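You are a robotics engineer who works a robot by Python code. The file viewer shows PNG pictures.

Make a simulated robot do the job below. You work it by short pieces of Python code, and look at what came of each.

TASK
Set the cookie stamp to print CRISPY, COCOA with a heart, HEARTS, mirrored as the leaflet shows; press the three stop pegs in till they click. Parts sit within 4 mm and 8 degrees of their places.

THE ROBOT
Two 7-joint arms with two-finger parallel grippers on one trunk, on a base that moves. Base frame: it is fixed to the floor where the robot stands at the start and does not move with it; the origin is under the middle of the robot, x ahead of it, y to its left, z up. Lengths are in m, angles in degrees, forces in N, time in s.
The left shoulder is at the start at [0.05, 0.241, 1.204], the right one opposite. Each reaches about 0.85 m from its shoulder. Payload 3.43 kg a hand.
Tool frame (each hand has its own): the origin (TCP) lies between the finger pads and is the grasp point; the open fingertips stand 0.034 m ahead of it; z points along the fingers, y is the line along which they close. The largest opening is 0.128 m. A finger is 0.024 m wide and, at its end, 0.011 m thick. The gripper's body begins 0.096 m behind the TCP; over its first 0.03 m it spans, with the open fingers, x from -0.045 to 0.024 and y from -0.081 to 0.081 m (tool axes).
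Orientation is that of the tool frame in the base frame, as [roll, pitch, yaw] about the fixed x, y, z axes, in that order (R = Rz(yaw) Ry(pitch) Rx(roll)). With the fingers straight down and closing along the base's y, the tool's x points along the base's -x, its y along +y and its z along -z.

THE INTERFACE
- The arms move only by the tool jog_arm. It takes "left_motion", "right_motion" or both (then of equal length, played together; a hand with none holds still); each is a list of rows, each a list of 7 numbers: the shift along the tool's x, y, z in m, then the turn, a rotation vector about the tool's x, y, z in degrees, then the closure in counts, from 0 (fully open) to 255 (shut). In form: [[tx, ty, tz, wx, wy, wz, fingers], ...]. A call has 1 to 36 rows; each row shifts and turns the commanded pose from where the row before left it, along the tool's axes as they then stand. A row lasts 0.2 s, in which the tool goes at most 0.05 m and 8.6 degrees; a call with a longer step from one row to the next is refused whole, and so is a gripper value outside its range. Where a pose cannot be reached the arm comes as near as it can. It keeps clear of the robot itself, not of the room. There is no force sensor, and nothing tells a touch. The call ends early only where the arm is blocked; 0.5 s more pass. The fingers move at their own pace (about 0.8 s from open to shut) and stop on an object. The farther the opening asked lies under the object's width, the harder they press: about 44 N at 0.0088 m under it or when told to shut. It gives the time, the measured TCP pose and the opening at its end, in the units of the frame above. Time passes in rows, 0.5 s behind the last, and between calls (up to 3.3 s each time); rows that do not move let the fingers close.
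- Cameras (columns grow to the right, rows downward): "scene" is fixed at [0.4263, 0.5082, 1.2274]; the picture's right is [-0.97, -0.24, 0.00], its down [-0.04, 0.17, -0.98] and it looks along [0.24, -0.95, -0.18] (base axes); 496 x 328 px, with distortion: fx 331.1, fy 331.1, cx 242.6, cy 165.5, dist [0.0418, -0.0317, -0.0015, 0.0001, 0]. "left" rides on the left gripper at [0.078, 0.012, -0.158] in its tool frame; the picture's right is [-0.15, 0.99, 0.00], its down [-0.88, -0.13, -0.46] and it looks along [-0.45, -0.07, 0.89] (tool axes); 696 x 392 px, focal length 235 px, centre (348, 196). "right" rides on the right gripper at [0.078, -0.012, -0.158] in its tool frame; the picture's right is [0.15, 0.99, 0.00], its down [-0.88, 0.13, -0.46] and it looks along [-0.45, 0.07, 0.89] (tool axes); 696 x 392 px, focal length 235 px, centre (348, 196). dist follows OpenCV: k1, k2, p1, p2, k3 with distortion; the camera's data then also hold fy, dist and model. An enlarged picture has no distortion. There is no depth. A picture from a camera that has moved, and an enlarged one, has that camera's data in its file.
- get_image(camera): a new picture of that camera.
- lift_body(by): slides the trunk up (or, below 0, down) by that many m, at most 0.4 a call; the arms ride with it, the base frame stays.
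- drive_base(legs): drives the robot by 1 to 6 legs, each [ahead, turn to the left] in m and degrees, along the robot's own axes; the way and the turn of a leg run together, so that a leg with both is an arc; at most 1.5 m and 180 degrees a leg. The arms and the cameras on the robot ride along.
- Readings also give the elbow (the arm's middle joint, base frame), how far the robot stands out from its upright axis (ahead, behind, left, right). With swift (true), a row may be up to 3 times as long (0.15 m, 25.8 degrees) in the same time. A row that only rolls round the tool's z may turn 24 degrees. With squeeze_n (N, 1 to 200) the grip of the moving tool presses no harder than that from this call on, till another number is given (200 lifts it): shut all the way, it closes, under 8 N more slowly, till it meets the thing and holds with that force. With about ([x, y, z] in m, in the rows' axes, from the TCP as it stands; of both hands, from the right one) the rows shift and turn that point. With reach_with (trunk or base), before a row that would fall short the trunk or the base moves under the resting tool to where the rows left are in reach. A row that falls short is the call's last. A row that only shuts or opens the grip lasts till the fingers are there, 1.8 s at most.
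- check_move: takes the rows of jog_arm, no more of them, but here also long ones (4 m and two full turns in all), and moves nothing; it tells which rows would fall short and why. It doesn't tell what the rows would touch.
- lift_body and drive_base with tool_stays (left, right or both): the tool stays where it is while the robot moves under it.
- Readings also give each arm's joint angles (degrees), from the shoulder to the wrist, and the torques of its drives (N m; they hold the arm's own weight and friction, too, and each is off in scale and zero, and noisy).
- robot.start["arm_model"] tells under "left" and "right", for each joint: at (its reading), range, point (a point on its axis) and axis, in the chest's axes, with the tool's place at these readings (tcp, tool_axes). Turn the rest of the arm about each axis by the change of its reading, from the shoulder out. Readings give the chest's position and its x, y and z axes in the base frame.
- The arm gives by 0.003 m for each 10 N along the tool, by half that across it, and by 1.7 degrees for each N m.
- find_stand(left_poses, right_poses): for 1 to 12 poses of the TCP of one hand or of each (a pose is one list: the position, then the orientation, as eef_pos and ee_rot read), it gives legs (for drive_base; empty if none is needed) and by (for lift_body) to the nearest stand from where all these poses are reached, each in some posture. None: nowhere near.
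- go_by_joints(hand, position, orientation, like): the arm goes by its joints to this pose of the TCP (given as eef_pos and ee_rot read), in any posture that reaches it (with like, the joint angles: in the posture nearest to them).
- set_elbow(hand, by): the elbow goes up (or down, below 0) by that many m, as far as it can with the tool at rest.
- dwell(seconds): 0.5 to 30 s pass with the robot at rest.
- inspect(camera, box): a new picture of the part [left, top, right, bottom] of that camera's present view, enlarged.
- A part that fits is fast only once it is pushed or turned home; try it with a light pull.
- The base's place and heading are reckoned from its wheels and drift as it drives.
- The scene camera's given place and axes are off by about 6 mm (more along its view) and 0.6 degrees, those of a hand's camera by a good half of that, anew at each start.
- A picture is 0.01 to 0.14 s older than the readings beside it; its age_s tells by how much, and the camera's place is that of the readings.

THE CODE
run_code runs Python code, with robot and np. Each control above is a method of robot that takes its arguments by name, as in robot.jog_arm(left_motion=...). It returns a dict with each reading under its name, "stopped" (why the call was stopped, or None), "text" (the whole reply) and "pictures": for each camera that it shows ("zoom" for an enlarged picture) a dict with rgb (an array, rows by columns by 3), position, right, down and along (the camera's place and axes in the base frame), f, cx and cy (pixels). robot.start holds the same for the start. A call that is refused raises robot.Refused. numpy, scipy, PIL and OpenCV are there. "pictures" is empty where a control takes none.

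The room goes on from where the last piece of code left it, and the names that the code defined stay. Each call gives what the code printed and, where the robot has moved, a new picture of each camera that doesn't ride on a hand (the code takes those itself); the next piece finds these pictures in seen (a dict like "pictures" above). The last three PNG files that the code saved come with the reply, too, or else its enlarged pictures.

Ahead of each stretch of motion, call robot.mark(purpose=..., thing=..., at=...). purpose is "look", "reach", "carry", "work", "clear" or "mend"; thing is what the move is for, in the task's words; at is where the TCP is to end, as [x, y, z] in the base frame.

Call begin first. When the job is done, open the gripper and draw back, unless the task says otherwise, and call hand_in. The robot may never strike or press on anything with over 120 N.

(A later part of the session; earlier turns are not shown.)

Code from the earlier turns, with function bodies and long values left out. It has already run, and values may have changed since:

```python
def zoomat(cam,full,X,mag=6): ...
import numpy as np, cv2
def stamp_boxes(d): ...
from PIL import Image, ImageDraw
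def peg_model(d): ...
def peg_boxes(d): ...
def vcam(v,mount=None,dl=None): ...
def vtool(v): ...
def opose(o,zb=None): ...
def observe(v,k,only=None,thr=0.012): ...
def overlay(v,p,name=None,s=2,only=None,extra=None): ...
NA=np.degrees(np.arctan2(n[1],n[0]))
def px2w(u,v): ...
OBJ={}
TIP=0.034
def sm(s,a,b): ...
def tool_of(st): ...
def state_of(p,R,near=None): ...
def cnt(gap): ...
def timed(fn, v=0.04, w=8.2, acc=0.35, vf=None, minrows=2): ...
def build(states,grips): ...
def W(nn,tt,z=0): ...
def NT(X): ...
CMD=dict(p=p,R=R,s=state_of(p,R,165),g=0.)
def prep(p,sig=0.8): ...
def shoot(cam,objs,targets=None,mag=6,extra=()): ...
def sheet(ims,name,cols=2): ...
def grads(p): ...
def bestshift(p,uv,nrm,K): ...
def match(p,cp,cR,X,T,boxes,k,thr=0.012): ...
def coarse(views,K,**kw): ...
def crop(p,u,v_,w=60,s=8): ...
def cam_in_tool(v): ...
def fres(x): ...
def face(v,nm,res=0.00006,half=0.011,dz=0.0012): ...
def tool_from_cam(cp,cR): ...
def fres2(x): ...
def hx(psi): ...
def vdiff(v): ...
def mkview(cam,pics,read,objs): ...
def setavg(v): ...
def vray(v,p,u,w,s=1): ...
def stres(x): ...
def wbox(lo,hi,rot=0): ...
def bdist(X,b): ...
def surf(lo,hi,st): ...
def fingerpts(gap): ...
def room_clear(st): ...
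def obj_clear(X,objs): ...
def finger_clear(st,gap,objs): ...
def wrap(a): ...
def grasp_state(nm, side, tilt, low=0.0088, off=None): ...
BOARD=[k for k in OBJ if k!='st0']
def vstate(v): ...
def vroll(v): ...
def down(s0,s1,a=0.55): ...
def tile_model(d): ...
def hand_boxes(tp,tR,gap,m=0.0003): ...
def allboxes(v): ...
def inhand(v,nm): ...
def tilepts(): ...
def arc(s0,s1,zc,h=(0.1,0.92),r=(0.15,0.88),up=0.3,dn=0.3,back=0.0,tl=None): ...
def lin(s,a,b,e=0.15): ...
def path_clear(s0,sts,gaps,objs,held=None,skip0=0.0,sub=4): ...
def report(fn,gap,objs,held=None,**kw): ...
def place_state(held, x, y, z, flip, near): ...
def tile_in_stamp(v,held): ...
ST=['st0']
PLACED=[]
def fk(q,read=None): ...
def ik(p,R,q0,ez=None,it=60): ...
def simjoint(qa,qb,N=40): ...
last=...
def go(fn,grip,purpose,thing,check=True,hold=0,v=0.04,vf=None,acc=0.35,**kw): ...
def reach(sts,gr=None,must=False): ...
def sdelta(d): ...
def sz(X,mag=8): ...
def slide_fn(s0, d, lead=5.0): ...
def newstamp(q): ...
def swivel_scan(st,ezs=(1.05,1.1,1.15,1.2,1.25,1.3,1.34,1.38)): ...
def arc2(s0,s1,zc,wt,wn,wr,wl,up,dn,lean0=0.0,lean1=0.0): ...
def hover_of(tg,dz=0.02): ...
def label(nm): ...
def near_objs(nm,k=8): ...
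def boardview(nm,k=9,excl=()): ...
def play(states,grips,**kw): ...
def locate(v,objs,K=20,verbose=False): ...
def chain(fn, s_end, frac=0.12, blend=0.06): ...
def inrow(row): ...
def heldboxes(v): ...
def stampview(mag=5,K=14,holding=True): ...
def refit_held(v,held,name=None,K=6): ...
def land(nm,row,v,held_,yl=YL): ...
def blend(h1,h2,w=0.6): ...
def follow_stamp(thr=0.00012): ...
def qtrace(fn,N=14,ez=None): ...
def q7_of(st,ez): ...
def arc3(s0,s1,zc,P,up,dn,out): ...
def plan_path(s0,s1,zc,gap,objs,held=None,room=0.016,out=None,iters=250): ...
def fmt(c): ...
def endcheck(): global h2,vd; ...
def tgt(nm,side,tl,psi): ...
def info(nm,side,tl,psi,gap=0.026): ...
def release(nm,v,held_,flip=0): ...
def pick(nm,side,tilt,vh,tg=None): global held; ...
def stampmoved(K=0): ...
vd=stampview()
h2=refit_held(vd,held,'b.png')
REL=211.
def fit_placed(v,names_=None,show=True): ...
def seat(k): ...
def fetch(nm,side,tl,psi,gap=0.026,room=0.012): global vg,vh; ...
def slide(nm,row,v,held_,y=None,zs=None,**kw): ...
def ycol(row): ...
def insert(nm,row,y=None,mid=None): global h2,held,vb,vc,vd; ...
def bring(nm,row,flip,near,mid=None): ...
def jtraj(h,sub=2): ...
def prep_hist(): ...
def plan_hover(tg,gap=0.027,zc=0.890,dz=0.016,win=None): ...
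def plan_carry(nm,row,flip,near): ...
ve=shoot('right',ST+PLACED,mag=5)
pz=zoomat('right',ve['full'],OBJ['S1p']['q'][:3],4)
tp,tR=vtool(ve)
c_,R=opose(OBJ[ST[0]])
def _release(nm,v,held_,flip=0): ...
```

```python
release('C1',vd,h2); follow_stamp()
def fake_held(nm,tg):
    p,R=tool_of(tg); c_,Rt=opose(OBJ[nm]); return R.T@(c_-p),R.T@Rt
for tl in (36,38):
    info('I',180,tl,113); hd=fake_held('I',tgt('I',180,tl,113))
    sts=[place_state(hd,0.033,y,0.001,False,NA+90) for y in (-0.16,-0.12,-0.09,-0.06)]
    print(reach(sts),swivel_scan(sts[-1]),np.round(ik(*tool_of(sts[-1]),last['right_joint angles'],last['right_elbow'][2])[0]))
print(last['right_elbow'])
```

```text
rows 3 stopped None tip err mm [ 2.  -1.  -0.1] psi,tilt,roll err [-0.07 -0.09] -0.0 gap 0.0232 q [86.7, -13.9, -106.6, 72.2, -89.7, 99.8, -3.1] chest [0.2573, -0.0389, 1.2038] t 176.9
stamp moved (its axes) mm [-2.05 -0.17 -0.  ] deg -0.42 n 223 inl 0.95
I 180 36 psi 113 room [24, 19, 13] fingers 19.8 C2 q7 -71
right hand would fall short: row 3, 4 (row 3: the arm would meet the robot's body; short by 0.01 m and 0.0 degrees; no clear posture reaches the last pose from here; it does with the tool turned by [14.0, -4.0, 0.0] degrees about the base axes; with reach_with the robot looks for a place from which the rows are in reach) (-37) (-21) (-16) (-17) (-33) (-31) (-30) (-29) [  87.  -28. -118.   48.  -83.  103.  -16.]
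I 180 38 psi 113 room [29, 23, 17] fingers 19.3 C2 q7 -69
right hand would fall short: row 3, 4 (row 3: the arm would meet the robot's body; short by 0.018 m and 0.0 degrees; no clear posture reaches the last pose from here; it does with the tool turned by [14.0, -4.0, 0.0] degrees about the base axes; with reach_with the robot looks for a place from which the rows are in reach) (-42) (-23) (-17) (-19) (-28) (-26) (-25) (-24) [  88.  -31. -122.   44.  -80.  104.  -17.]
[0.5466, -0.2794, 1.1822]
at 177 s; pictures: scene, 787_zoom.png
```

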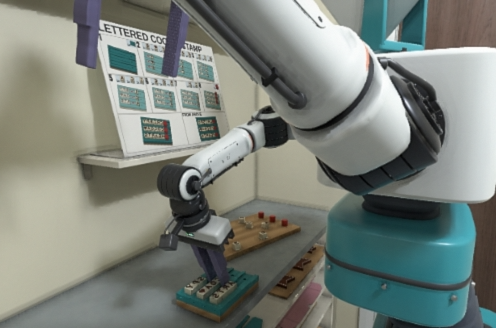

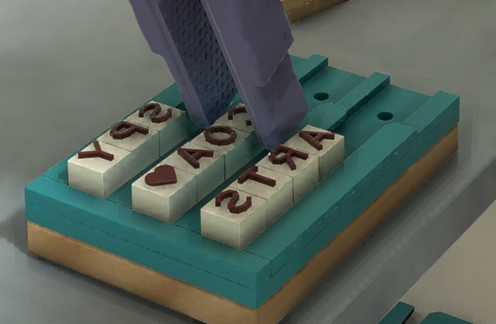

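```python
print(BOARD, PLACED, ST, NT(OBJ[ST[0]]['q']), OBJ[ST[0]]['q'][3], last['t'], last['right_finger_gap'])
ve=shoot('right',ST+PLACED,mag=5); locate(ve,ST,K=24); fit_placed(ve)
pz=zoomat('right',ve['full'],OBJ['C1p']['q'][:3],3.5); overlay(ve,pz,'a.png',only=PLACED)
for tl in (13,17,21):
    info('I',0,tl,-67); tg=tgt('I',0,tl,-67); hd=fake_held('I',tg); print('  pick',swivel_scan(tg))
    for y in (-0.141,-0.063): print('  place',y,swivel_scan(place_state(hd,0.033,y,0.001,False,NA-91)))
```

```text
['R1', 'I', 'N', 'E', 'C2', 'C3', 'L', 'O2', 'H', 'peg1', 'peg2', 'peg3'] ['S2p', 'HTp', 'Yp', 'A2p', 'Tp', 'Pp', 'R2p', 'O1p', 'S1p', 'A1p', 'C1p'] ['st21'] [0.6388 0.1297 0.8436] -16.959842295468203 176.9 0.0232
locate n 182 med 0.34 inl 0.83 dl [-0.52  1.11  1.61  0.04 -0.11  0.18]
{'S2p': (-32.67, -9.88, 0.1), 'HTp': (0.46, -9.35, -0.1), 'Yp': (33.07, -9.67, 0.7), 'A2p': (0.47, -27.37, 0.1), 'Tp': (-32.61, -27.91, 0.2), 'Pp': (33.69, -27.7, 0.2), 'R2p': (-32.72, -46.0, -0.2), 'O1p': (-0.16, -45.42, -0.1), 'S1p': (33.67, -45.95, -0.3), 'A1p': (-33.72, -63.51, 0.4), 'C1p': (0.52, -63.59, -0.4)} inl 0.91
I 0 13 psi -67 room [30, 22, 19] fingers 24.5 C2 q7 67
  pick 58 71 72 69 (57) (43) (42) (42)
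  place -0.141 158 162 164 165 164 161 152 (112)
  place -0.063 164 168 170 171 170 165 153 (94)
I 0 17 psi -67 room [27, 25, 27] fingers 24.5 C2 q7 62
  pick (48) 66 67 62 (41) (36) (35) (34)
  place -0.141 157 160 162 162 161 157 145 (94)
  place -0.063 163 167 169 170 168 163 148 (80)
I 0 21 psi -67 room [24, 20, 24] fingers 22.5 C2 q7 57
  pick (48) 60 62 54 (36) (34) (33) (31)
  place -0.141 155 158 159 159 158 152 (136) (70)
  place -0.063 162 165 167 168 166 160 140 (67)
at 177 s; pictures: a.png
```

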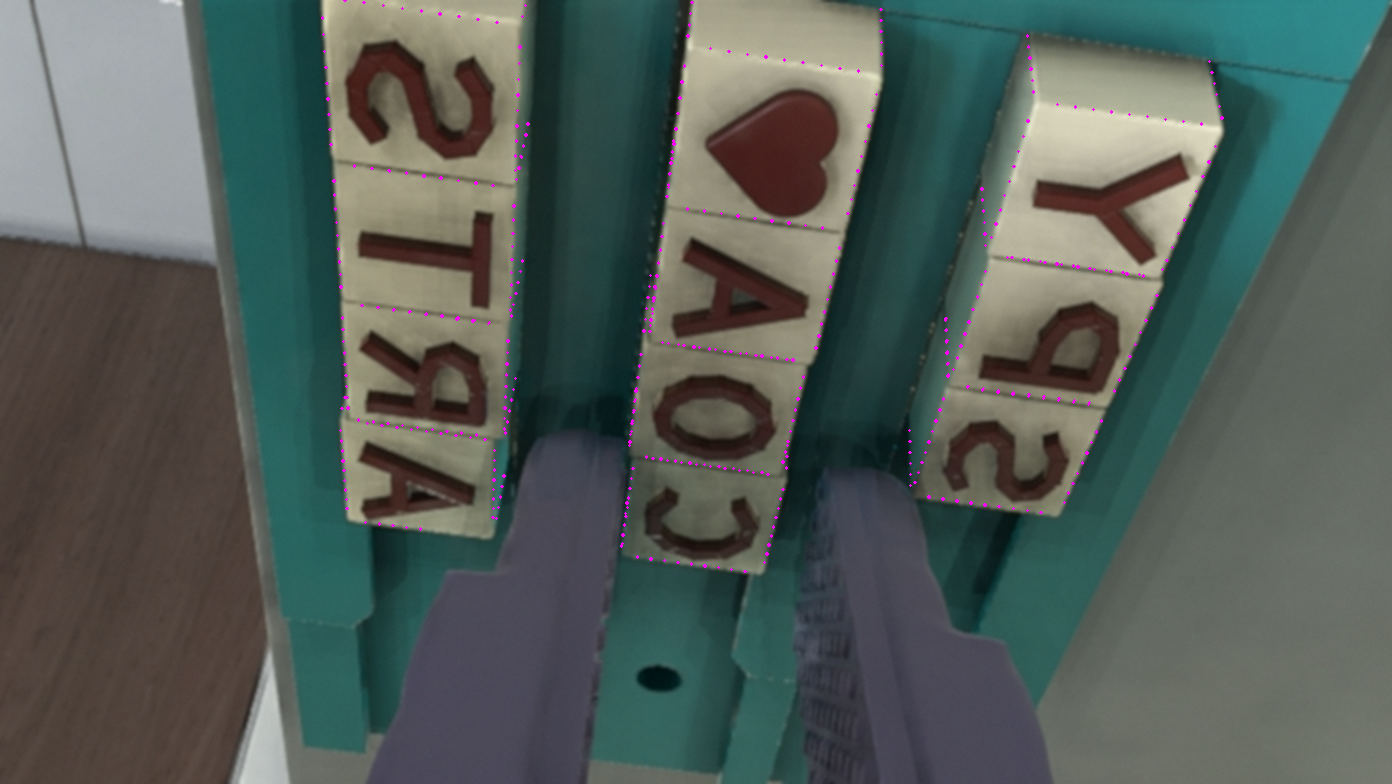

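```python
import inspect as _i
names=['fetch','bring','release','endcheck','follow_stamp','info','tgt','pick','plan_hover','plan_carry','go','play','land','insert','slide','place_state','sdelta','ycol','room_clear','finger_clear','reach','report','chain','plan_path','boardview','stampview']
print(BOARD,PLACED)
for k in BOARD: print(k,OBJ[k]['kind'],np.round(NT(OBJ[k]['q'][:3]),4),round(OBJ[k]['q'][3]-NA,1) if len(OBJ[k]['q'])>3 else '')
for tl in (14,17,20): info('I',0,tl,-67)
print(np.round(last['right_joint_angles'] if 'right_joint_angles' in last else 0,1), [k for k in last.keys()])
```

```text
['R1', 'I', 'N', 'E', 'C2', 'C3', 'L', 'O2', 'H', 'peg1', 'peg2', 'peg3'] ['S2p', 'HTp', 'Yp', 'A2p', 'Tp', 'Pp', 'R2p', 'O1p', 'S1p', 'A1p', 'C1p']
R1 tile [ 0.8345 -0.1529  0.    ] -236.8
I tile [ 0.8127 -0.3289  0.    ] -66.8
N tile [ 0.812  -0.1905  0.    ] -106.4
E tile [ 0.7936 -0.1373  0.    ] 35.4
C2 tile [ 0.7695 -0.3017  0.    ] -254.1
C3 tile [ 0.7177 -0.1365  0.    ] 61.3
L tile [ 0.7219 -0.3267  0.    ] -106.4
O2 tile [ 0.6881 -0.244   0.    ] -25.1
H tile [ 0.8727 -0.1786  0.    ] -116.1
peg1 peg [ 0.6745 -0.3773  0.    ] 16.7
peg2 peg [ 0.7272 -0.3928  0.    ] 21.4
peg3 peg [ 0.7799 -0.4083  0.    ] 28.7
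I 0 14 psi -67 room [31, 24, 20] fingers 24.5 C2 q7 66
I 0 17 psi -67 room [27, 25, 27] fingers 24.5 C2 q7 62
I 0 20 psi -67 room [24, 21, 24] fingers 23.5 C2 q7 58
0 ['stopped', 'text', 't', 'left_eef_pos', 'left_ee_rot', 'left_finger_gap', 'left_joint angles', 'left_joint torques', 'left_elbow', 'right_eef_pos', 'right_ee_rot', 'right_finger_gap', 'right_joint angles', 'right_joint torques', 'right_elbow', "right joints allow a turn about the tool's z of", 'trunk travel left (down, up)', 'robot x, y, heading', 'stands out', 'chest position', 'chest axes', 'pictures']
at 177 s; pictures: none, as the robot has not moved
```

```python
fetch('I',0,19,-67)
print(last['right_finger_gap'], np.round(last['right_joint angles'],0))
```

```text
path [0.07, 0.67, 0.52, 0.85, 0.07, 0.86, 0.07, 0.98, 0.0] room 21.8 q7max 61
rows 25 room 18.7 ('shelf', 15) objs [(0, 'C1p'), (0, 'C1p'), (6, 'C1p'), (21, 'C1p'), (24, 'I'), (15, 'I'), (11, 'I')]
reach True
rows 25 stopped None tip err mm [ 2.9 -2.6 -1. ] psi,tilt,roll err [-0.13 -0.1 ] -0.19 gap 0.0262 q [85.1, 39.4, -102.9, 37.5, -62.4, 85.7, 61.9] chest [0.2564, -0.0384, 1.2053] t 182.2
stamp moved (its axes) mm [ 0.05 -0.08 -0.  ] deg -0.03 n 314 inl 0.96
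locate n 306 med 0.39 inl 0.85 dl [ 0.38  0.47  0.32 -0.02 -0.04 -0.1 ]
hover err [3.43, -3.91, -0.34, -0.25, -0.09]
clear of others 24.5 C2 room 25.2
rows 6 stopped None tip err mm [ 1.2 -2.6  1.2] psi,tilt,roll err [ 0.15 -0.29] -0.09 gap 0.0173 q [83.9, 40.1, -103.0, 40.3, -62.6, 83.7, 62.7] chest [0.2564, -0.0383, 1.2053] t 184.4
locate n 244 med 0.31 inl 0.86 dl [ 0.94  0.49 -0.23  0.01 -0.07 -0.07]
actual-target [-0.9   0.47  0.69  0.34 -0.15] -0.16
held [ 1.18 -0.12 47.23] moved [-0.69 -0.21  0.    0.3 ] n 21 med 0.31
0.0173 [  84.   40. -103.   40.  -63.   84.   63.]
at 184 s; pictures: scene, b.png
```

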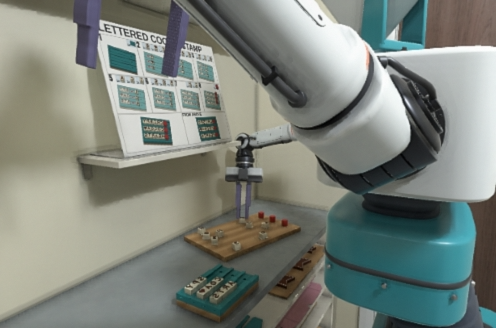

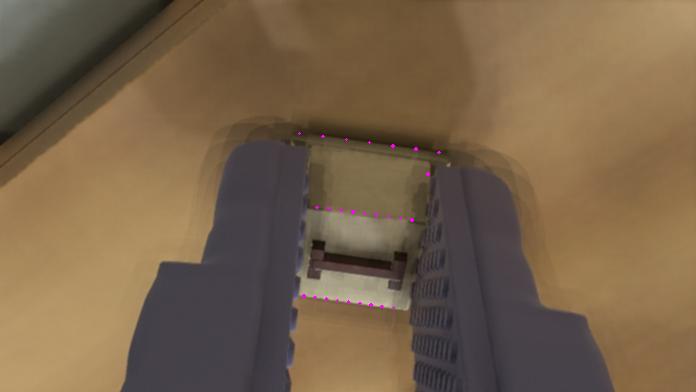

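```python
bring('I','far',False,-91)
```

```text
path [0.13, 0.97, 0.12, 0.61, 0.13, 0.97, 0.13, 0.97, 0.0] room 18.1 q7max 154
rows 14 room 16.7 ('shelf', 3) objs [(20, 'C2'), (20, 'C2'), (12, 'C2'), (13, 'C2'), (20, 'O2'), (13, 'O2'), (14, 'O2'), (29, 'C3'), (26, 'C3'), (25, 'st21'), (11, 'st21'), (6, 'st21'), (4, 'st21')]
place psi -90 tilt 18.8 reach True
rows 14 stopped None tip err mm [ 1.5 -1.1  1.4] psi,tilt,roll err [-0.04  0.15] 0.09 gap 0.0172 q [95.8, 35.2, -112.1, 109.2, -85.1, 52.7, 160.7] chest [0.2564, -0.0386, 1.2011] t 187.5
stamp moved (its axes) mm [ 0.04 -0.08 -0.  ] deg -0.03 n 316 inl 0.95
locate n 126 med 0.33 inl 0.94 dl [0.1  0.84 0.52 0.04 0.01 0.19]
held shift mm [ 0.19 -0.   -0.09] turn [-0.05 -0.06 -0.06] n 25 med 0.36
hover [34.03, -141.03, 9.34, -0.3, 0.16, 0.02]
rows 5 stopped None tip err mm [ 1.6 -2.4  0.8] psi,tilt,roll err [-0.21  0.15] -0.19 gap 0.0172 q [94.5, 31.7, -112.1, 107.8, -86.8, 51.7, 163.5] chest [0.2562, -0.0387, 1.2011] t 188.9
stamp moved (its axes) mm [ 0.02 -0.03 -0.  ] deg -0.07 n 297 inl 0.92
locate n 159 med 0.28 inl 0.89 dl [0.16 0.88 1.35 0.17 0.14 0.22]
held shift mm [ 0.08 -0.   -0.05] turn [-0.04 -0.05  0.09] n 24 med 0.31
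in bay [32.59, -121.84, 0.53, -0.3, 0.36, 0.01]
slide [ 0.32 58.41  0.08 -0.02]
rows 12 stopped None tip err mm [ 1.1 -2.1  0.8] psi,tilt,roll err [-0.16  0.15] -0.09 gap 0.0172 q [93.1, 21.6, -110.1, 102.2, -87.4, 52.2, 169.0] chest [0.2562, -0.0386, 1.2011] t 191.4
stamp moved (its axes) mm [-0.02  0.01 -0.  ] deg 0.02 n 276 inl 0.95
locate n 239 med 0.37 inl 0.86 dl [0.1  1.31 1.12 0.22 0.15 0.12]
held shift mm [-0. -0.  0.] turn [0.01 0.01 0.06] n 21 med 0.16
end [32.47, -63.4, 0.4, -0.33, 0.38, 0.01]
at 192 s; pictures: scene, a.png
```

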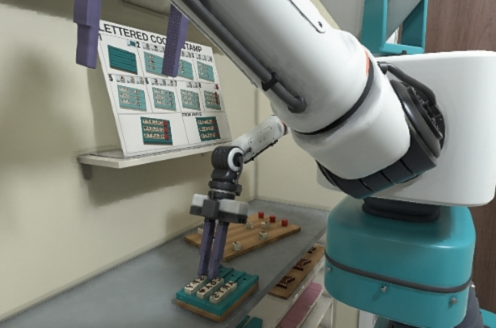

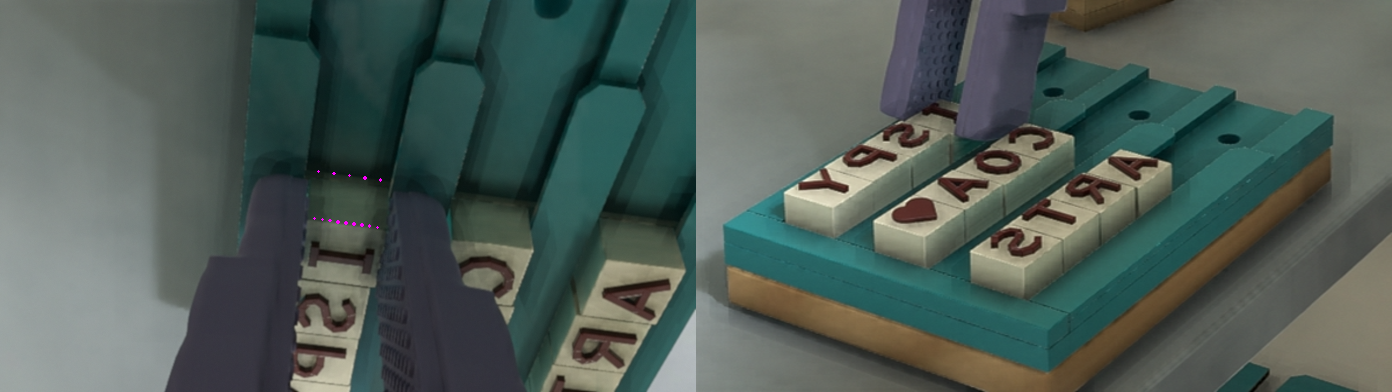

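```python
release('I',vd,h2); follow_stamp()
for tl in (32,34,36,38): info('R1',0,tl,123)
for tl in (10,12,15,18): info('E',180,tl,215)
for tl in (0,5): info('O2',180,tl,155)
for tl in (0,-5,-10): info('O2',0,tl,-25)
```

```text
rows 3 stopped None tip err mm [ 2.1 -1.9  1.3] psi,tilt,roll err [-0.26  0.15] -0.09 gap 0.024 q [93.1, 21.6, -110.1, 102.3, -87.5, 52.1, 169.2] chest [0.2564, -0.0386, 1.2011] t 193.0
stamp moved (its axes) mm [-3.32  0.09 -0.  ] deg 0.14 n 264 inl 0.95
R1 0 32 psi 123 room [16, 17, 9] fingers 6.7 N q7 -69
R1 0 34 psi 123 room [22, 22, 13] fingers 7.0 N q7 -68
R1 0 36 psi 123 room [28, 27, 18] fingers 7.2 N q7 -66
R1 0 38 psi 123 room [34, 32, 22] fingers 7.5 N q7 -65
E 180 10 psi 215 room [6, 9, 6] fingers 2.2 R1 q7 -170
E 180 12 psi 215 room [13, 16, 12] fingers 2.2 R1 q7 -170
E 180 15 psi 215 room [24, 26, 21] fingers 2.3 R1 q7 -169
E 180 18 psi 215 room [35, 36, 31] fingers 2.3 R1 q7 -168
O2 180 0 psi 155 room [73, 75, 75] fingers 46.4 L q7 -112
O2 180 5 psi 155 room [94, 93, 92] fingers 46.3 L q7 -109
O2 0 0 psi -25 room [29, 3, 3] fingers 46.4 L q7 68
O2 0 -5 psi -25 room [29, 23, 21] fingers 46.3 L q7 71
O2 0 -10 psi -25 room [42, 41, 37] fingers 46.4 L q7 75
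at 193 s; pictures: scene, 844_zoom.png
```

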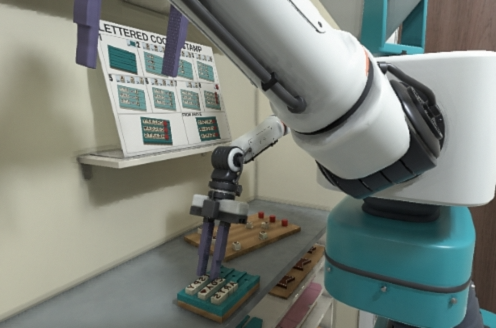

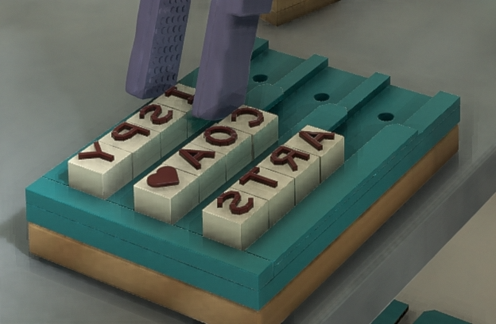

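```python
print(ST, np.round(NT(OBJ[ST[0]]['q'][:3]),4), OBJ[ST[0]]['q'][3])
OBJ['O2']['q'][3]+=180
info('O2',180,-8,-25)
tg=tgt('O2',180,-8,-25); hh=fake_held('O2',tg); ps=place_state(hh,0,-0.08,0,False,NA+90); print(fmt(ps), room_clear(ps), swivel_scan(ps))
fn,gf,vf,rc,prof=plan_hover(tg,0.026)
```

```text
['st23'] [0.6355 0.1298 0.8436] -16.89706300038453
O2 180 -8 psi -25 room [44, 42, 40] fingers 54.2 L q7 75
[0.62, -0.14, 0.85, 73.1, -8.0] (np.float64(0.12525828252913587), 'shelf') -9 -5 -2 -1 -1 -4 -11 (-43)
path [0.13, 0.97, 0.13, 0.97, 0.13, 0.97, 0.13, 0.97, 0.0] room 30.8 q7max 165
rows 14 room 28.9 ('shelf', 8) objs [(0, 'Ip'), (0, 'Ip'), (8, 'Ip'), (27, 'Ip'), (23, 'O2'), (13, 'O2'), (10, 'O2')]
reach True
at 193 s; pictures: scene
```

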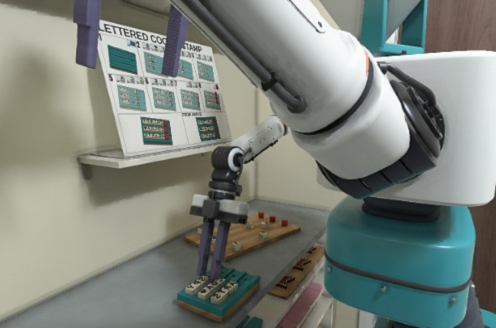

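```python
fetch('O2',180,-8,-25)
print(last['right_finger_gap'])
```

```text
path [0.13, 0.97, 0.13, 0.97, 0.13, 0.97, 0.13, 0.97, 0.0] room 30.8 q7max 165
rows 14 room 28.9 ('shelf', 8) objs [(0, 'Ip'), (0, 'Ip'), (8, 'Ip'), (27, 'Ip'), (23, 'O2'), (13, 'O2'), (10, 'O2')]
reach True
rows 14 stopped None tip err mm [ 1.2 -1.6 -0.3] psi,tilt,roll err [-0.13  0.1 ] 0.2 gap 0.0263 q [102.0, 57.3, -119.8, 117.6, -101.8, 69.2, 87.4] chest [0.257, -0.0395, 1.2053] t 196.3
stamp moved (its axes) mm [ 0.05 -0.04 -0.  ] deg -0.03 n 310 inl 0.98
locate n 536 med 0.31 inl 0.87 dl [-0.46 -0.07  0.16  0.03 -0.02 -0.06]
hover err [1.63, -1.23, -0.08, -0.16, 0.12]
clear of others 54.1 L room 44.5
rows 6 stopped None tip err mm [ 0.8 -1.8  0.9] psi,tilt,roll err [-0.2  -0.08] -0.4 gap 0.0173 q [101.3, 56.8, -121.9, 116.7, -103.6, 66.3, 87.9] chest [0.257, -0.0393, 1.2053] t 198.5
locate n 464 med 0.33 inl 0.87 dl [-0.    0.37 -0.13 -0.02  0.   -0.07]
actual-target [ 0.88 -1.23  0.15 -0.12 -0.23] -0.38
held [ 1.82  0.01 44.49] moved [ 0.11 -0.48  0.   -0.15] n 25 med 0.22
0.0173
at 199 s; pictures: scene, b.png
```

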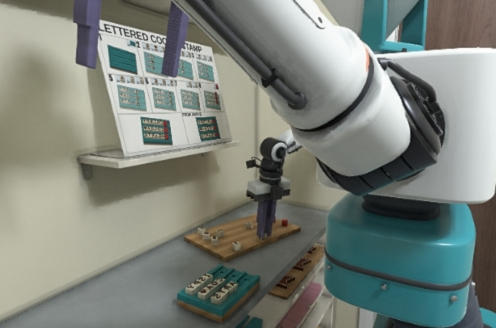

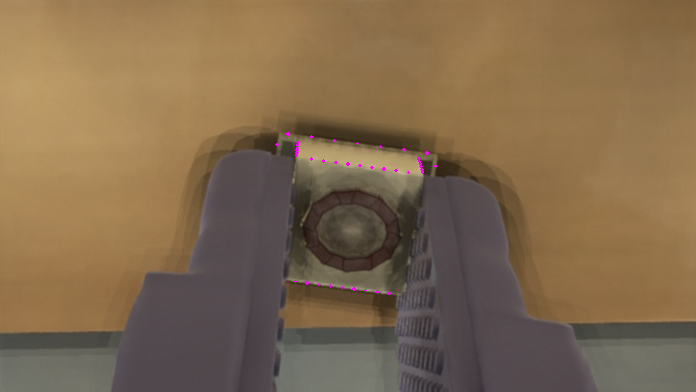

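```python
bring('O2','mid',False,90)
```

```text
path [0.09, 0.98, 0.09, 0.98, 0.09, 0.98, 0.09, 0.98, 0.0] room 44.9 q7max 83
rows 19 room 43.3 ('shelf', 1) objs [(27, 'st23'), (21, 'st23'), (11, 'st23'), (6, 'st23'), (4, 'st23')]
place psi 90 tilt -8.2 reach True
rows 19 stopped None tip err mm [ 2.3 -0.5  1.9] psi,tilt,roll err [-0.08 -0.27] 0.3 gap 0.0173 q [98.3, 27.5, -113.3, 113.6, -90.5, 60.7, -5.1] chest [0.2567, -0.0381, 1.2029] t 202.8
stamp moved (its axes) mm [ 0.05 -0.02 -0.  ] deg -0.03 n 311 inl 0.95
locate n 255 med 0.27 inl 0.86 dl [ 0.89 -0.08  0.31  0.1  -0.11  0.13]
held shift mm [ 0.06 -0.   -0.02] turn [-0.03  0.01  0.1 ] n 27 med 0.25
hover [2.0, -139.18, 9.27, 0.75, 0.46, 0.07]
rows 5 stopped None tip err mm [ 2.4 -2.4  2.6] psi,tilt,roll err [-0.05 -0.17] 0.49 gap 0.0173 q [97.4, 23.8, -114.0, 111.7, -91.3, 59.5, -2.9] chest [0.2568, -0.039, 1.2054] t 204.3
stamp moved (its axes) mm [ 0.04 -0.04 -0.  ] deg -0.04 n 284 inl 0.93
locate n 221 med 0.27 inl 0.85 dl [ 0.23  0.15 -0.15  0.12 -0.04  0.17]
held shift mm [-0.02  0.02 -0.03] turn [-0.04  0.01 -0.08] n 27 med 0.24
in bay [-0.1, -121.67, 0.8, 0.8, 0.32, 0.02]
slide [ 0.09 40.26 -0.18 -0.03]
rows 10 stopped None tip err mm [ 1.9 -2.5  2.2] psi,tilt,roll err [0.   0.03] 0.3 gap 0.0173 q [96.1, 16.7, -112.0, 107.0, -90.5, 60.6, -0.4] chest [0.2569, -0.0389, 1.2054] t 206.4
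stamp moved (its axes) mm [-0.31  0.42 -0.  ] deg -0.28 n 222 inl 0.94
locate n 157 med 0.28 inl 0.86 dl [-0.28  1.15  0.34  0.08 -0.06  0.13]
held shift mm [-0.08 -0.   -0.01] turn [ 0.06 -0.02  0.06] n 22 med 0.14
end [-0.14, -82.8, 0.65, 0.73, 0.17, 0.35]
at 206 s; pictures: scene, a.png
```

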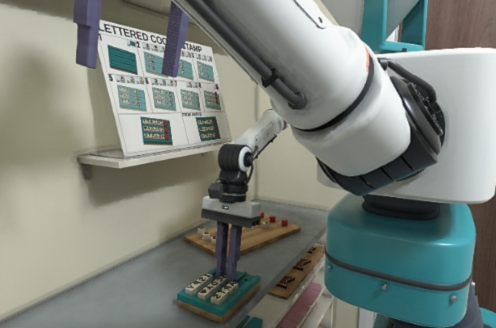

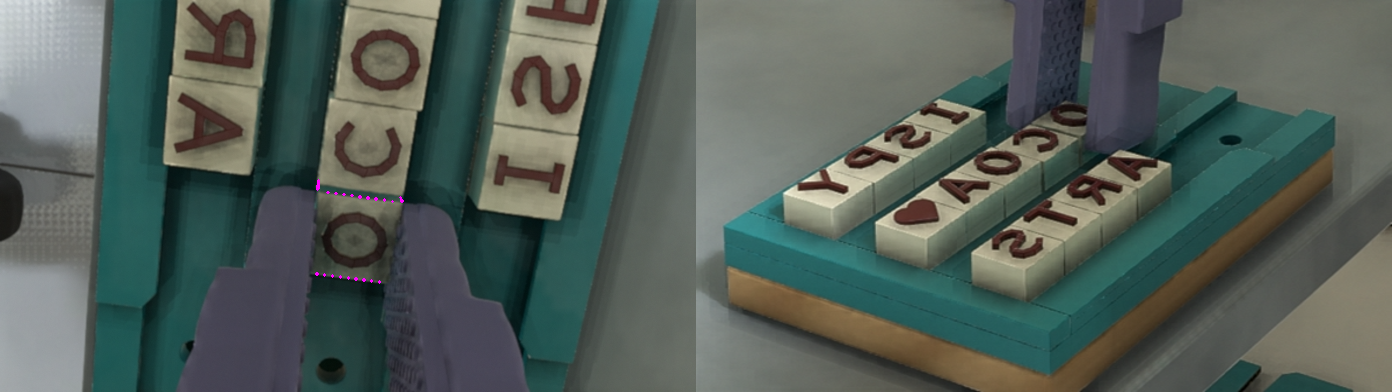

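```python
r=fit_placed(vd)
p=zoomat('right',vd['full'],OBJ['_h']['q'][:3]+np.array([0.004,0.012,0.015]),6)
Image.fromarray(np.asarray(p['rgb'])).resize((1392,784),Image.LANCZOS).save('a.png')
```

```text
{'S2p': (-32.57, -9.49, 0.1), 'HTp': (0.2, -9.25, -0.1), 'Yp': (33.39, -9.46, 0.1), 'A2p': (0.46, -27.48, 0.1), 'Tp': (-32.52, -27.58, 0.1), 'Pp': (33.09, -27.67, 0.0), 'R2p': (-32.58, -45.67, 0.2), 'O1p': (0.12, -45.57, 0.0), 'S1p': (33.21, -45.77, 0.2), 'A1p': (-32.96, -63.64, 0.2), 'C1p': (-0.54, -63.57, -0.1), 'Ip': (33.58, -63.87, -0.0)} inl 0.83
at 206 s; pictures: a.png
```

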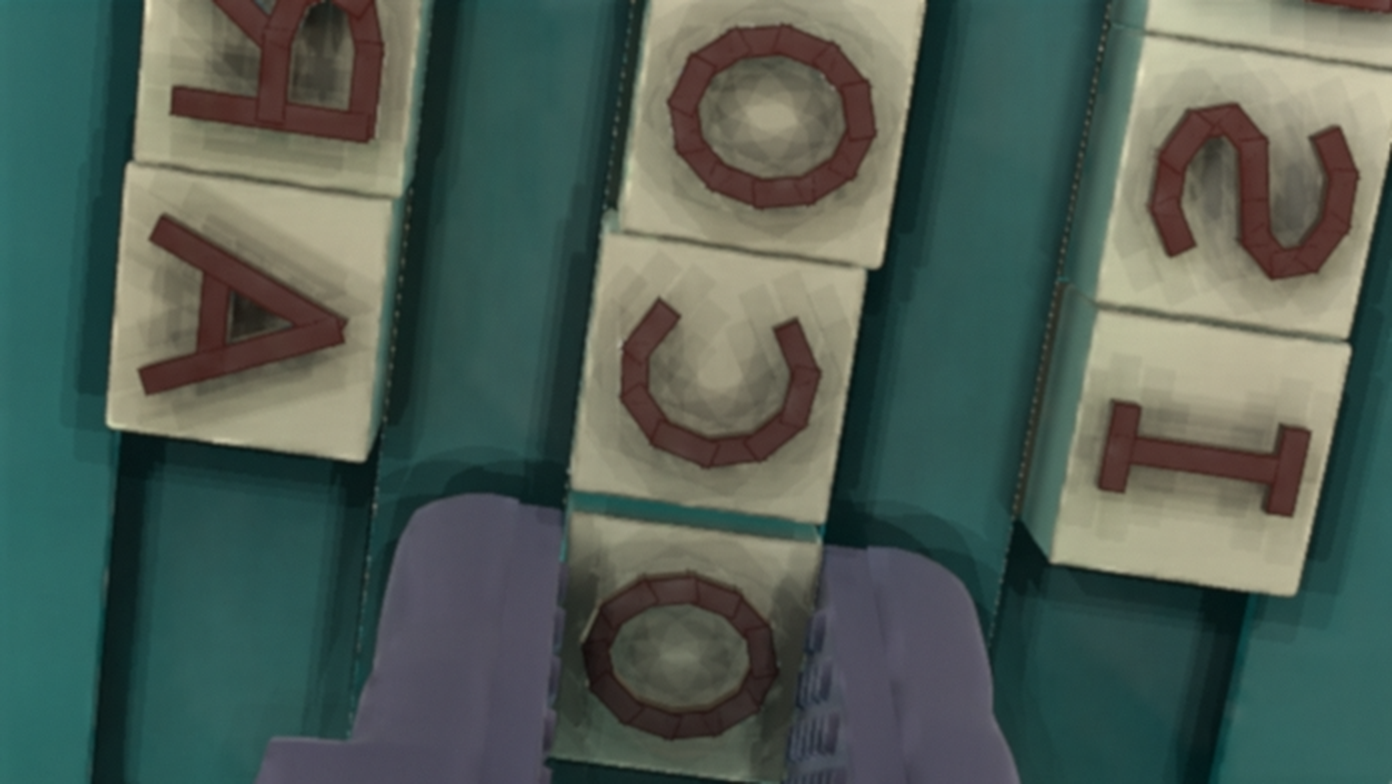

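```python
release('O2',vd,h2); follow_stamp()
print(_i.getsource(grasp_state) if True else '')
```

```text
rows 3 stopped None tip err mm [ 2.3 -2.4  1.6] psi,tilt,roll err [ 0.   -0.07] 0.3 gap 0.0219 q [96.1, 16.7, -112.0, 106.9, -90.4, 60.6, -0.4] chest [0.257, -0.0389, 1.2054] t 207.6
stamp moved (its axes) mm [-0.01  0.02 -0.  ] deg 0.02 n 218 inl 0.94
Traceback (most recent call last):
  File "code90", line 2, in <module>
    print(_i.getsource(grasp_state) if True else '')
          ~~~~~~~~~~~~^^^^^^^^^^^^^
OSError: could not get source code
at 208 s; pictures: scene, 913_zoom.png
```

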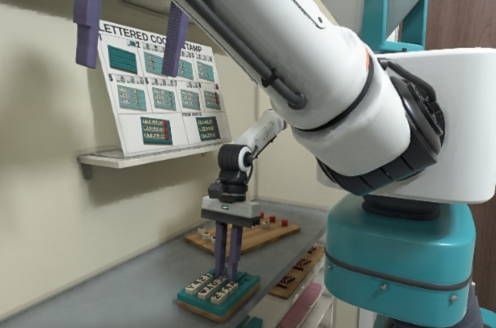

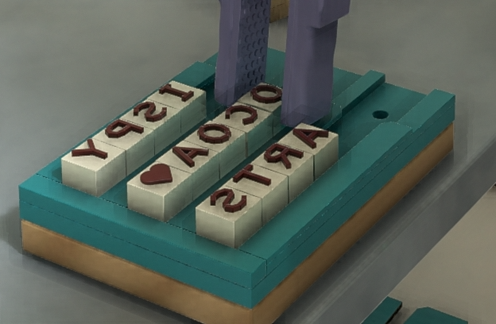

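```python
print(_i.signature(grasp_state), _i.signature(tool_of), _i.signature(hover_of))
for nm,side,tl,psi in (('E',180,15,215),('E',180,13,215),('R1',0,36,123),('C2',180,17,-74),('C3',0,0,61)):
    tg=tgt(nm,side,tl,psi); c_,R=opose(OBJ[nm]); print(nm,'tip rel tile (along hx, up)',round((tg[:3]-c_)@hx(tg[3])*1000,2),round((tg[2]-c_[2])*1000,2), np.round(fake_held(nm,tg)[0]*1000,2))
info('E',180,15,215,0.024)
tg=tgt('E',180,15,215); fn,gf,vf,rc,prof=plan_hover(tg,0.024)
print(swivel_scan(tg))
```

```text
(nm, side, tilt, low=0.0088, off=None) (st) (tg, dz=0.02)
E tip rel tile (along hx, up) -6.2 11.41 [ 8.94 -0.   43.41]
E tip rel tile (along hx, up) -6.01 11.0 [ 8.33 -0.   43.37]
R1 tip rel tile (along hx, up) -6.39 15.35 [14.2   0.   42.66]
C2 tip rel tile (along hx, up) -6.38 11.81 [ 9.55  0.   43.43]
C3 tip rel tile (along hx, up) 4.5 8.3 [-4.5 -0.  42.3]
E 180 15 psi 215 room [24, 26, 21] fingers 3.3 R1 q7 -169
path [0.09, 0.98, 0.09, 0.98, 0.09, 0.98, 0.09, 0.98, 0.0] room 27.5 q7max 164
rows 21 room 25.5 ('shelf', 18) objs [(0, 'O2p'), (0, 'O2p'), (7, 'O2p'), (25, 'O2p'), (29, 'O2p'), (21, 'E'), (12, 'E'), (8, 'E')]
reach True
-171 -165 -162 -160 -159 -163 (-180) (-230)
at 208 s; pictures: scene
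```

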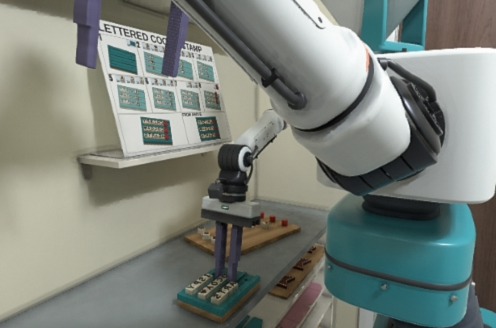

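```python
fetch('E',180,15,215,gap=0.0245)
print(last['right_finger_gap'])
```

```text
path [0.09, 0.98, 0.09, 0.98, 0.09, 0.98, 0.09, 0.98, 0.0] room 27.5 q7max 164
rows 21 room 25.5 ('shelf', 18) objs [(0, 'O2p'), (0, 'O2p'), (7, 'O2p'), (25, 'O2p'), (29, 'O2p'), (21, 'E'), (12, 'E'), (8, 'E')]
reach True
rows 21 stopped None tip err mm [ 1.4 -1.7  1.9] psi,tilt,roll err [0.09 0.3 ] 0.0 gap 0.025 q [95.1, 41.2, -111.7, 95.7, -93.5, 56.9, -159.4] chest [0.2571, -0.0394, 1.2028] t 212.4
stamp moved (its axes) mm [ 0.01 -0.03 -0.  ] deg -0.01 n 307 inl 0.97
locate n 328 med 0.27 inl 0.88 dl [ 0.24  0.03  0.56  0.11 -0.01 -0.01]
hover err [1.81, -1.71, 1.51, 0.05, 0.41]
clear of others 2.8 R1 room 24.3
rows 6 stopped None tip err mm [ 1.5 -3.1  0.6] psi,tilt,roll err [0.19 0.31] 0.19 gap 0.0172 q [93.6, 39.4, -113.2, 93.4, -93.8, 55.0, -159.5] chest [0.2569, -0.0385, 1.2061] t 214.4
locate n 249 med 0.29 inl 0.91 dl [ 1.01  0.43  0.19  0.05 -0.02 -0.01]
actual-target [ 0.05 -0.5  -0.79  0.06 -0.1 ] 0.21
held [ 8.32 -0.11 42.78] moved [ 0.47 -0.44  0.    0.09] n 45 med 0.4
0.0172
at 214 s; pictures: scene, b.png
```

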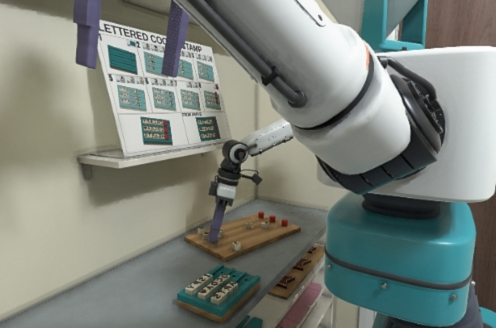

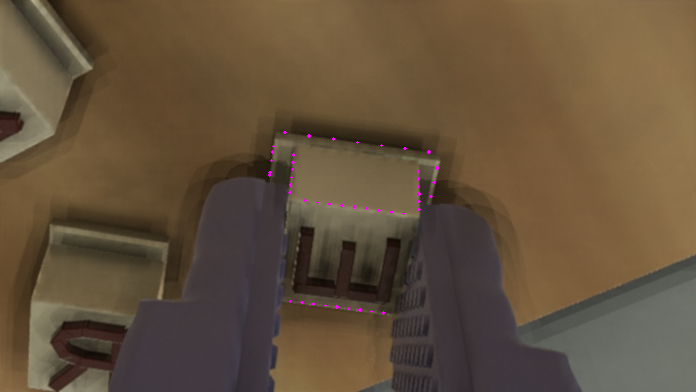

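```python
bring('E','near',False,90)
```

```text
path [0.09, 0.98, 0.09, 0.98, 0.09, 0.98, 0.09, 0.98, 0.0] room 25.1 q7max 164
rows 20 room 23.6 ('shelf', 0) objs [(7, 'R1'), (14, 'R1'), (27, 'R1'), (25, 'C3'), (17, 'C3'), (17, 'C3'), (18, 'C3'), (21, 'C3'), (29, 'C3'), (28, 'st24'), (25, 'st24'), (21, 'st24'), (19, 'st24'), (11, 'st24'), (6, 'st24'), (4, 'st24')]
place psi 89 tilt 14.9 reach True
rows 20 stopped None tip err mm [ 2.  -1.2  1.7] psi,tilt,roll err [-0.2  0. ] 0.39 gap 0.0171 q [91.5, 9.2, -106.3, 106.0, -91.4, 89.0, 7.7] chest [0.2563, -0.039, 1.2044] t 218.7
stamp moved (its axes) mm [-0.02 -0.04 -0.  ] deg -0.0 n 307 inl 0.94
locate n 241 med 0.3 inl 0.84 dl [-0.66  0.39  1.09  0.03  0.11 -0.01]
held shift mm [ 0.2  -0.03 -0.04] turn [ 0.06  0.07 -0.13] n 43 med 0.27
hover [-31.67, -139.2, 9.72, 0.17, -0.18, -0.13]
rows 5 stopped None tip err mm [ 2.2 -1.7  1.6] psi,tilt,roll err [-0.3  0. ] 0.39 gap 0.0171 q [90.1, 5.8, -106.5, 103.0, -91.9, 88.7, 8.2] chest [0.2563, -0.0391, 1.2044] t 220.0
stamp moved (its axes) mm [-0.01 -0.09 -0.  ] deg -0.01 n 275 inl 0.92
locate n 228 med 0.32 inl 0.92 dl [ 0.37  1.01  0.87 -0.01  0.19  0.01]
held shift mm [-0.02 -0.04 -0.08] turn [-0.01  0.04 -0.18] n 45 med 0.53
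in bay [-33.6, -121.18, 0.52, 0.14, -0.33, -0.16]
slide [ 0.46 39.78  0.11  0.11]
rows 10 stopped None tip err mm [ 2.2 -1.4  0.7] psi,tilt,roll err [-0.41  0.  ] 0.39 gap 0.0171 q [89.1, -1.2, -105.4, 95.7, -90.8, 89.6, 7.9] chest [0.2563, -0.0391, 1.2043] t 222.2
stamp moved (its axes) mm [-0.01  0.01 -0.  ] deg -0.05 n 200 inl 0.9
locate n 202 med 0.37 inl 0.93 dl [-0.13  0.42  0.95  0.13  0.06  0.1 ]
held shift mm [-0.05 -0.09 -0.04] turn [ 0.02  0.   -0.25] n 29 med 0.52
end [-33.27, -81.87, 0.31, 0.15, -0.31, -0.03]
at 222 s; pictures: scene, a.png
```

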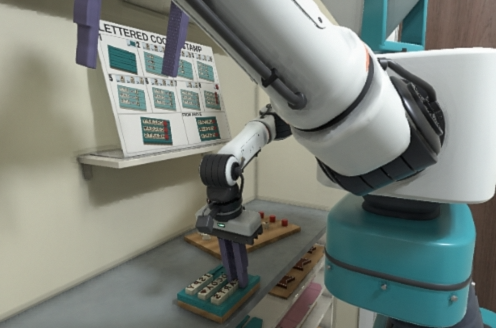

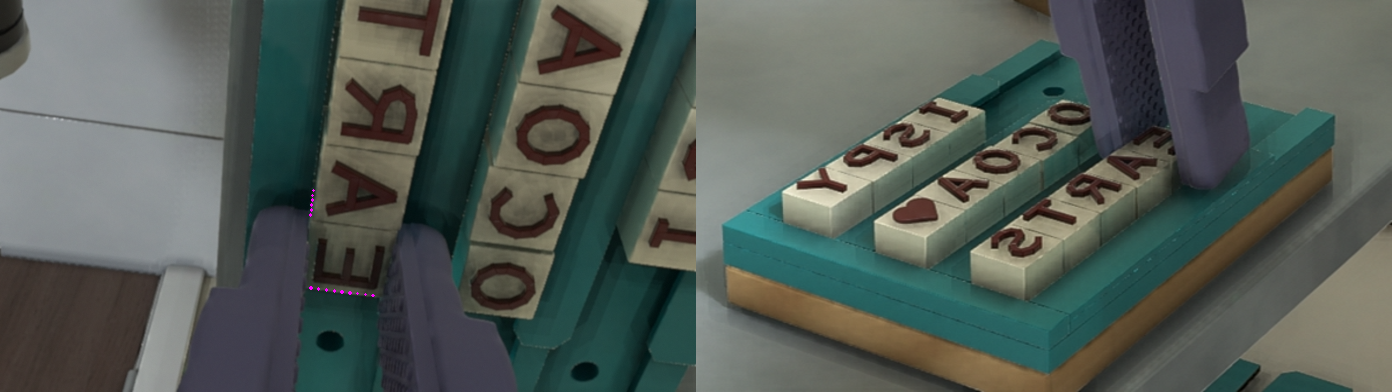

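```python
release('E',vd,h2); follow_stamp()
for tl in (34,35,36):
    info('R1',0,tl,123); tg=tgt('R1',0,tl,123); hh=fake_held('R1',tg)
    for y in (-0.14,-0.081):
        ps=place_state(hh,0.033,y,0,False,NA-91); print('  ',fmt(ps), round(room_clear(ps)[0]*1000), swivel_scan(ps))
tg=tgt('R1',0,35,123); fn,gf,vf,rc,prof=plan_hover(tg,0.026)
```

```text
rows 3 stopped None tip err mm [ 2.1 -1.3  0. ] psi,tilt,roll err [0.19 0.  ] 0.39 gap 0.0221 q [89.1, -1.2, -105.4, 95.8, -90.9, 89.6, 7.5] chest [0.2563, -0.039, 1.2044] t 223.5
stamp moved (its axes) mm [ 0.01  0.01 -0.  ] deg -0.05 n 194 inl 0.92
R1 0 34 psi 123 room [22, 22, 13] fingers 7.0 N q7 -68
   [0.64, -0.2, 0.86, -107.17, 34.0] 103 147 148 148 146 139 115 (61) (21)
   [0.66, -0.14, 0.86, -107.17, 34.0] 103 154 157 158 157 151 126 (58) (28)
R1 0 35 psi 123 room [25, 24, 15] fingers 7.1 N q7 -67
   [0.64, -0.19, 0.86, -107.17, 35.0] 103 146 147 147 145 137 109 (54) (19)
   [0.66, -0.14, 0.86, -107.17, 35.0] 103 153 156 157 156 149 119 (52) (27)
R1 0 36 psi 123 room [28, 27, 18] fingers 7.2 N q7 -67
   [0.64, -0.19, 0.86, -107.17, 36.0] 104 145 146 146 143 134 (103) (49) (23)
   [0.66, -0.14, 0.86, -107.17, 36.0] 104 153 155 156 154 147 111 (46) (25)
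path [0.13, 0.97, 0.13, 0.97, 0.13, 0.97, 0.13, 0.97, 0.0] room 25.9 q7max 56
rows 13 room 22.4 ('shelf', 12) objs [(1, 'Ep'), (1, 'Ep'), (5, 'Ep'), (20, 'Ep'), (22, 'R1'), (13, 'R1'), (9, 'R1')]
reach True
at 224 s; pictures: scene, 973_zoom.png
```

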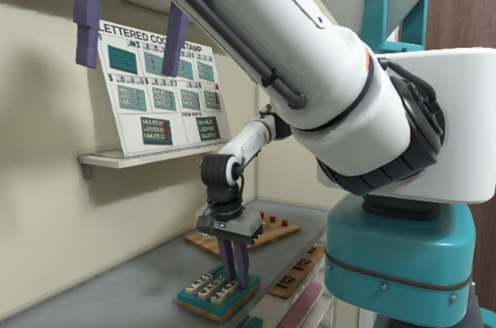

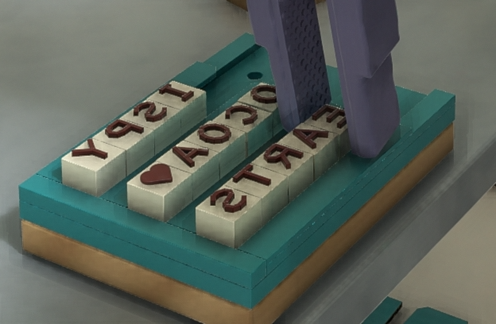

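```python
fetch('R1',0,36,123)
print(last['right_finger_gap'])
```

```text
path [0.13, 0.97, 0.13, 0.97, 0.13, 0.97, 0.13, 0.97, 0.0] room 28.3 q7max 55
rows 13 room 25.2 ('shelf', 12) objs [(1, 'Ep'), (1, 'Ep'), (5, 'Ep'), (20, 'Ep'), (22, 'R1'), (13, 'R1'), (9, 'R1')]
reach True
rows 13 stopped None tip err mm [ 2.3 -2.2  0.9] psi,tilt,roll err [0.34 0.  ] 0.32 gap 0.0259 q [94.7, 12.5, -119.7, 81.0, -110.5, 84.2, -49.3] chest [0.2564, -0.039, 1.2044] t 226.4
stamp moved (its axes) mm [ 0.02 -0.03 -0.  ] deg -0.04 n 300 inl 0.97
locate n 470 med 0.44 inl 0.77 dl [-0.4   1.    0.47  0.    0.09 -0.14]
hover err [2.02, -0.91, 0.68, 0.1, 0.09]
clear of others 7.3 N room 27.9
rows 6 stopped None tip err mm [ 2.9 -1.5 -0.2] psi,tilt,roll err [-0.16  0.19] 0.32 gap 0.0172 q [92.8, 12.3, -120.5, 78.7, -111.5, 82.7, -49.5] chest [0.2563, -0.039, 1.2044] t 228.4
locate n 357 med 0.52 inl 0.8 dl [-0.59  0.65  0.42  0.08  0.01 -0.12]
actual-target [ 0.48  0.51 -0.28 -0.4   0.09] 0.33
held [13.85 -0.17 42.56] moved [ 0.5   0.27  0.   -0.36] n 52 med 0.56
0.0172
at 228 s; pictures: scene, b.png
```

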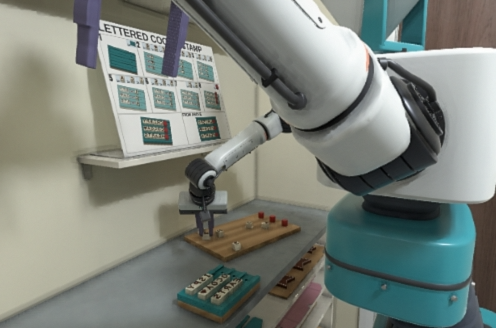

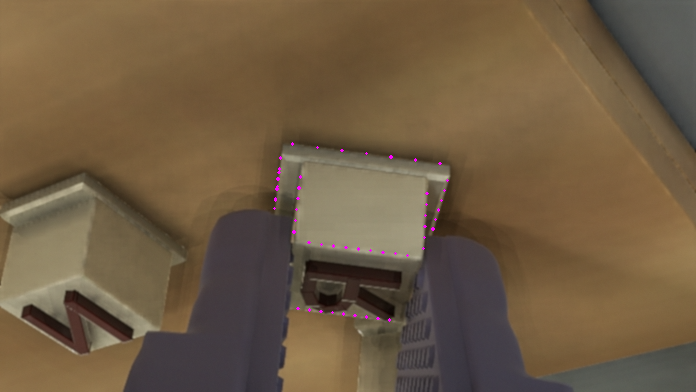

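```python
bring('R1','far',False,-91)
```

```text
path [0.07, 0.96, 0.05, 0.45, 0.07, 0.89, 0.07, 0.98, 0.07] room 19.7 q7max 135
rows 31 room 17.4 ('shelf', 18) objs [(11, 'N'), (21, 'N'), (26, 'N'), (25, 'C3'), (14, 'C3'), (13, 'C3'), (13, 'C3'), (13, 'C3'), (27, 'C3'), (28, 'st24'), (27, 'st24'), (26, 'st24'), (23, 'st24'), (11, 'st24'), (6, 'st24'), (4, 'st24')]
place psi -91 tilt 36.1 reach True
rows 31 stopped None tip err mm [ 1.8 -0.9  2. ] psi,tilt,roll err [ 0.15 -0.19] -0.08 gap 0.0171 q [93.2, 44.3, -116.9, 110.6, -73.9, 34.5, 142.3] chest [0.257, -0.04, 1.2063] t 234.9
stamp moved (its axes) mm [ 0.02 -0.01 -0.  ] deg -0.04 n 302 inl 0.96
locate n 156 med 0.28 inl 0.93 dl [0.48 1.03 0.47 0.11 0.02 0.06]
held shift mm [ 0.14  0.02 -0.14] turn [ 0.02 -0.14 -0.02] n 51 med 0.27
hover [34.01, -141.72, 9.49, 0.2, -0.11, 0.2]
rows 5 stopped None tip err mm [ 3.  -1.3  2.3] psi,tilt,roll err [-0.05 -0.09] -0.0 gap 0.0171 q [92.6, 40.4, -117.8, 109.8, -76.9, 31.9, 147.2] chest [0.2569, -0.0401, 1.2063] t 236.3
stamp moved (its axes) mm [-0.03 -0.02 -0.  ] deg -0.02 n 282 inl 0.94
locate n 174 med 0.33 inl 0.93 dl [-0.88  0.01  1.06  0.03  0.06  0.09]
held shift mm [ 0.08 -0.2  -0.17] turn [-0.07  0.03 -0.24] n 51 med 0.66
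in bay [33.48, -121.22, 1.15, 0.3, -0.32, -0.26]
slide [-0.32 39.75 -0.51  0.16]
rows 10 stopped None tip err mm [ 1.5 -3.1  2.1] psi,tilt,roll err [-0.53  0.01] -0.16 gap 0.0171 q [92.7, 33.4, -117.8, 107.7, -80.1, 29.9, 154.7] chest [0.2566, -0.0401, 1.2063] t 238.5
stamp moved (its axes) mm [-0.1   0.08 -0.  ] deg -0.01 n 260 inl 0.93
locate n 233 med 0.39 inl 0.92 dl [0.05 1.11 0.98 0.09 0.1  0.3 ]
held shift mm [ 0.05  0.03 -0.03] turn [-0.02 -0.08  0.12] n 35 med 0.42
end [33.0, -82.05, 0.92, 0.22, 0.03, -0.18]
at 238 s; pictures: scene, a.png
```

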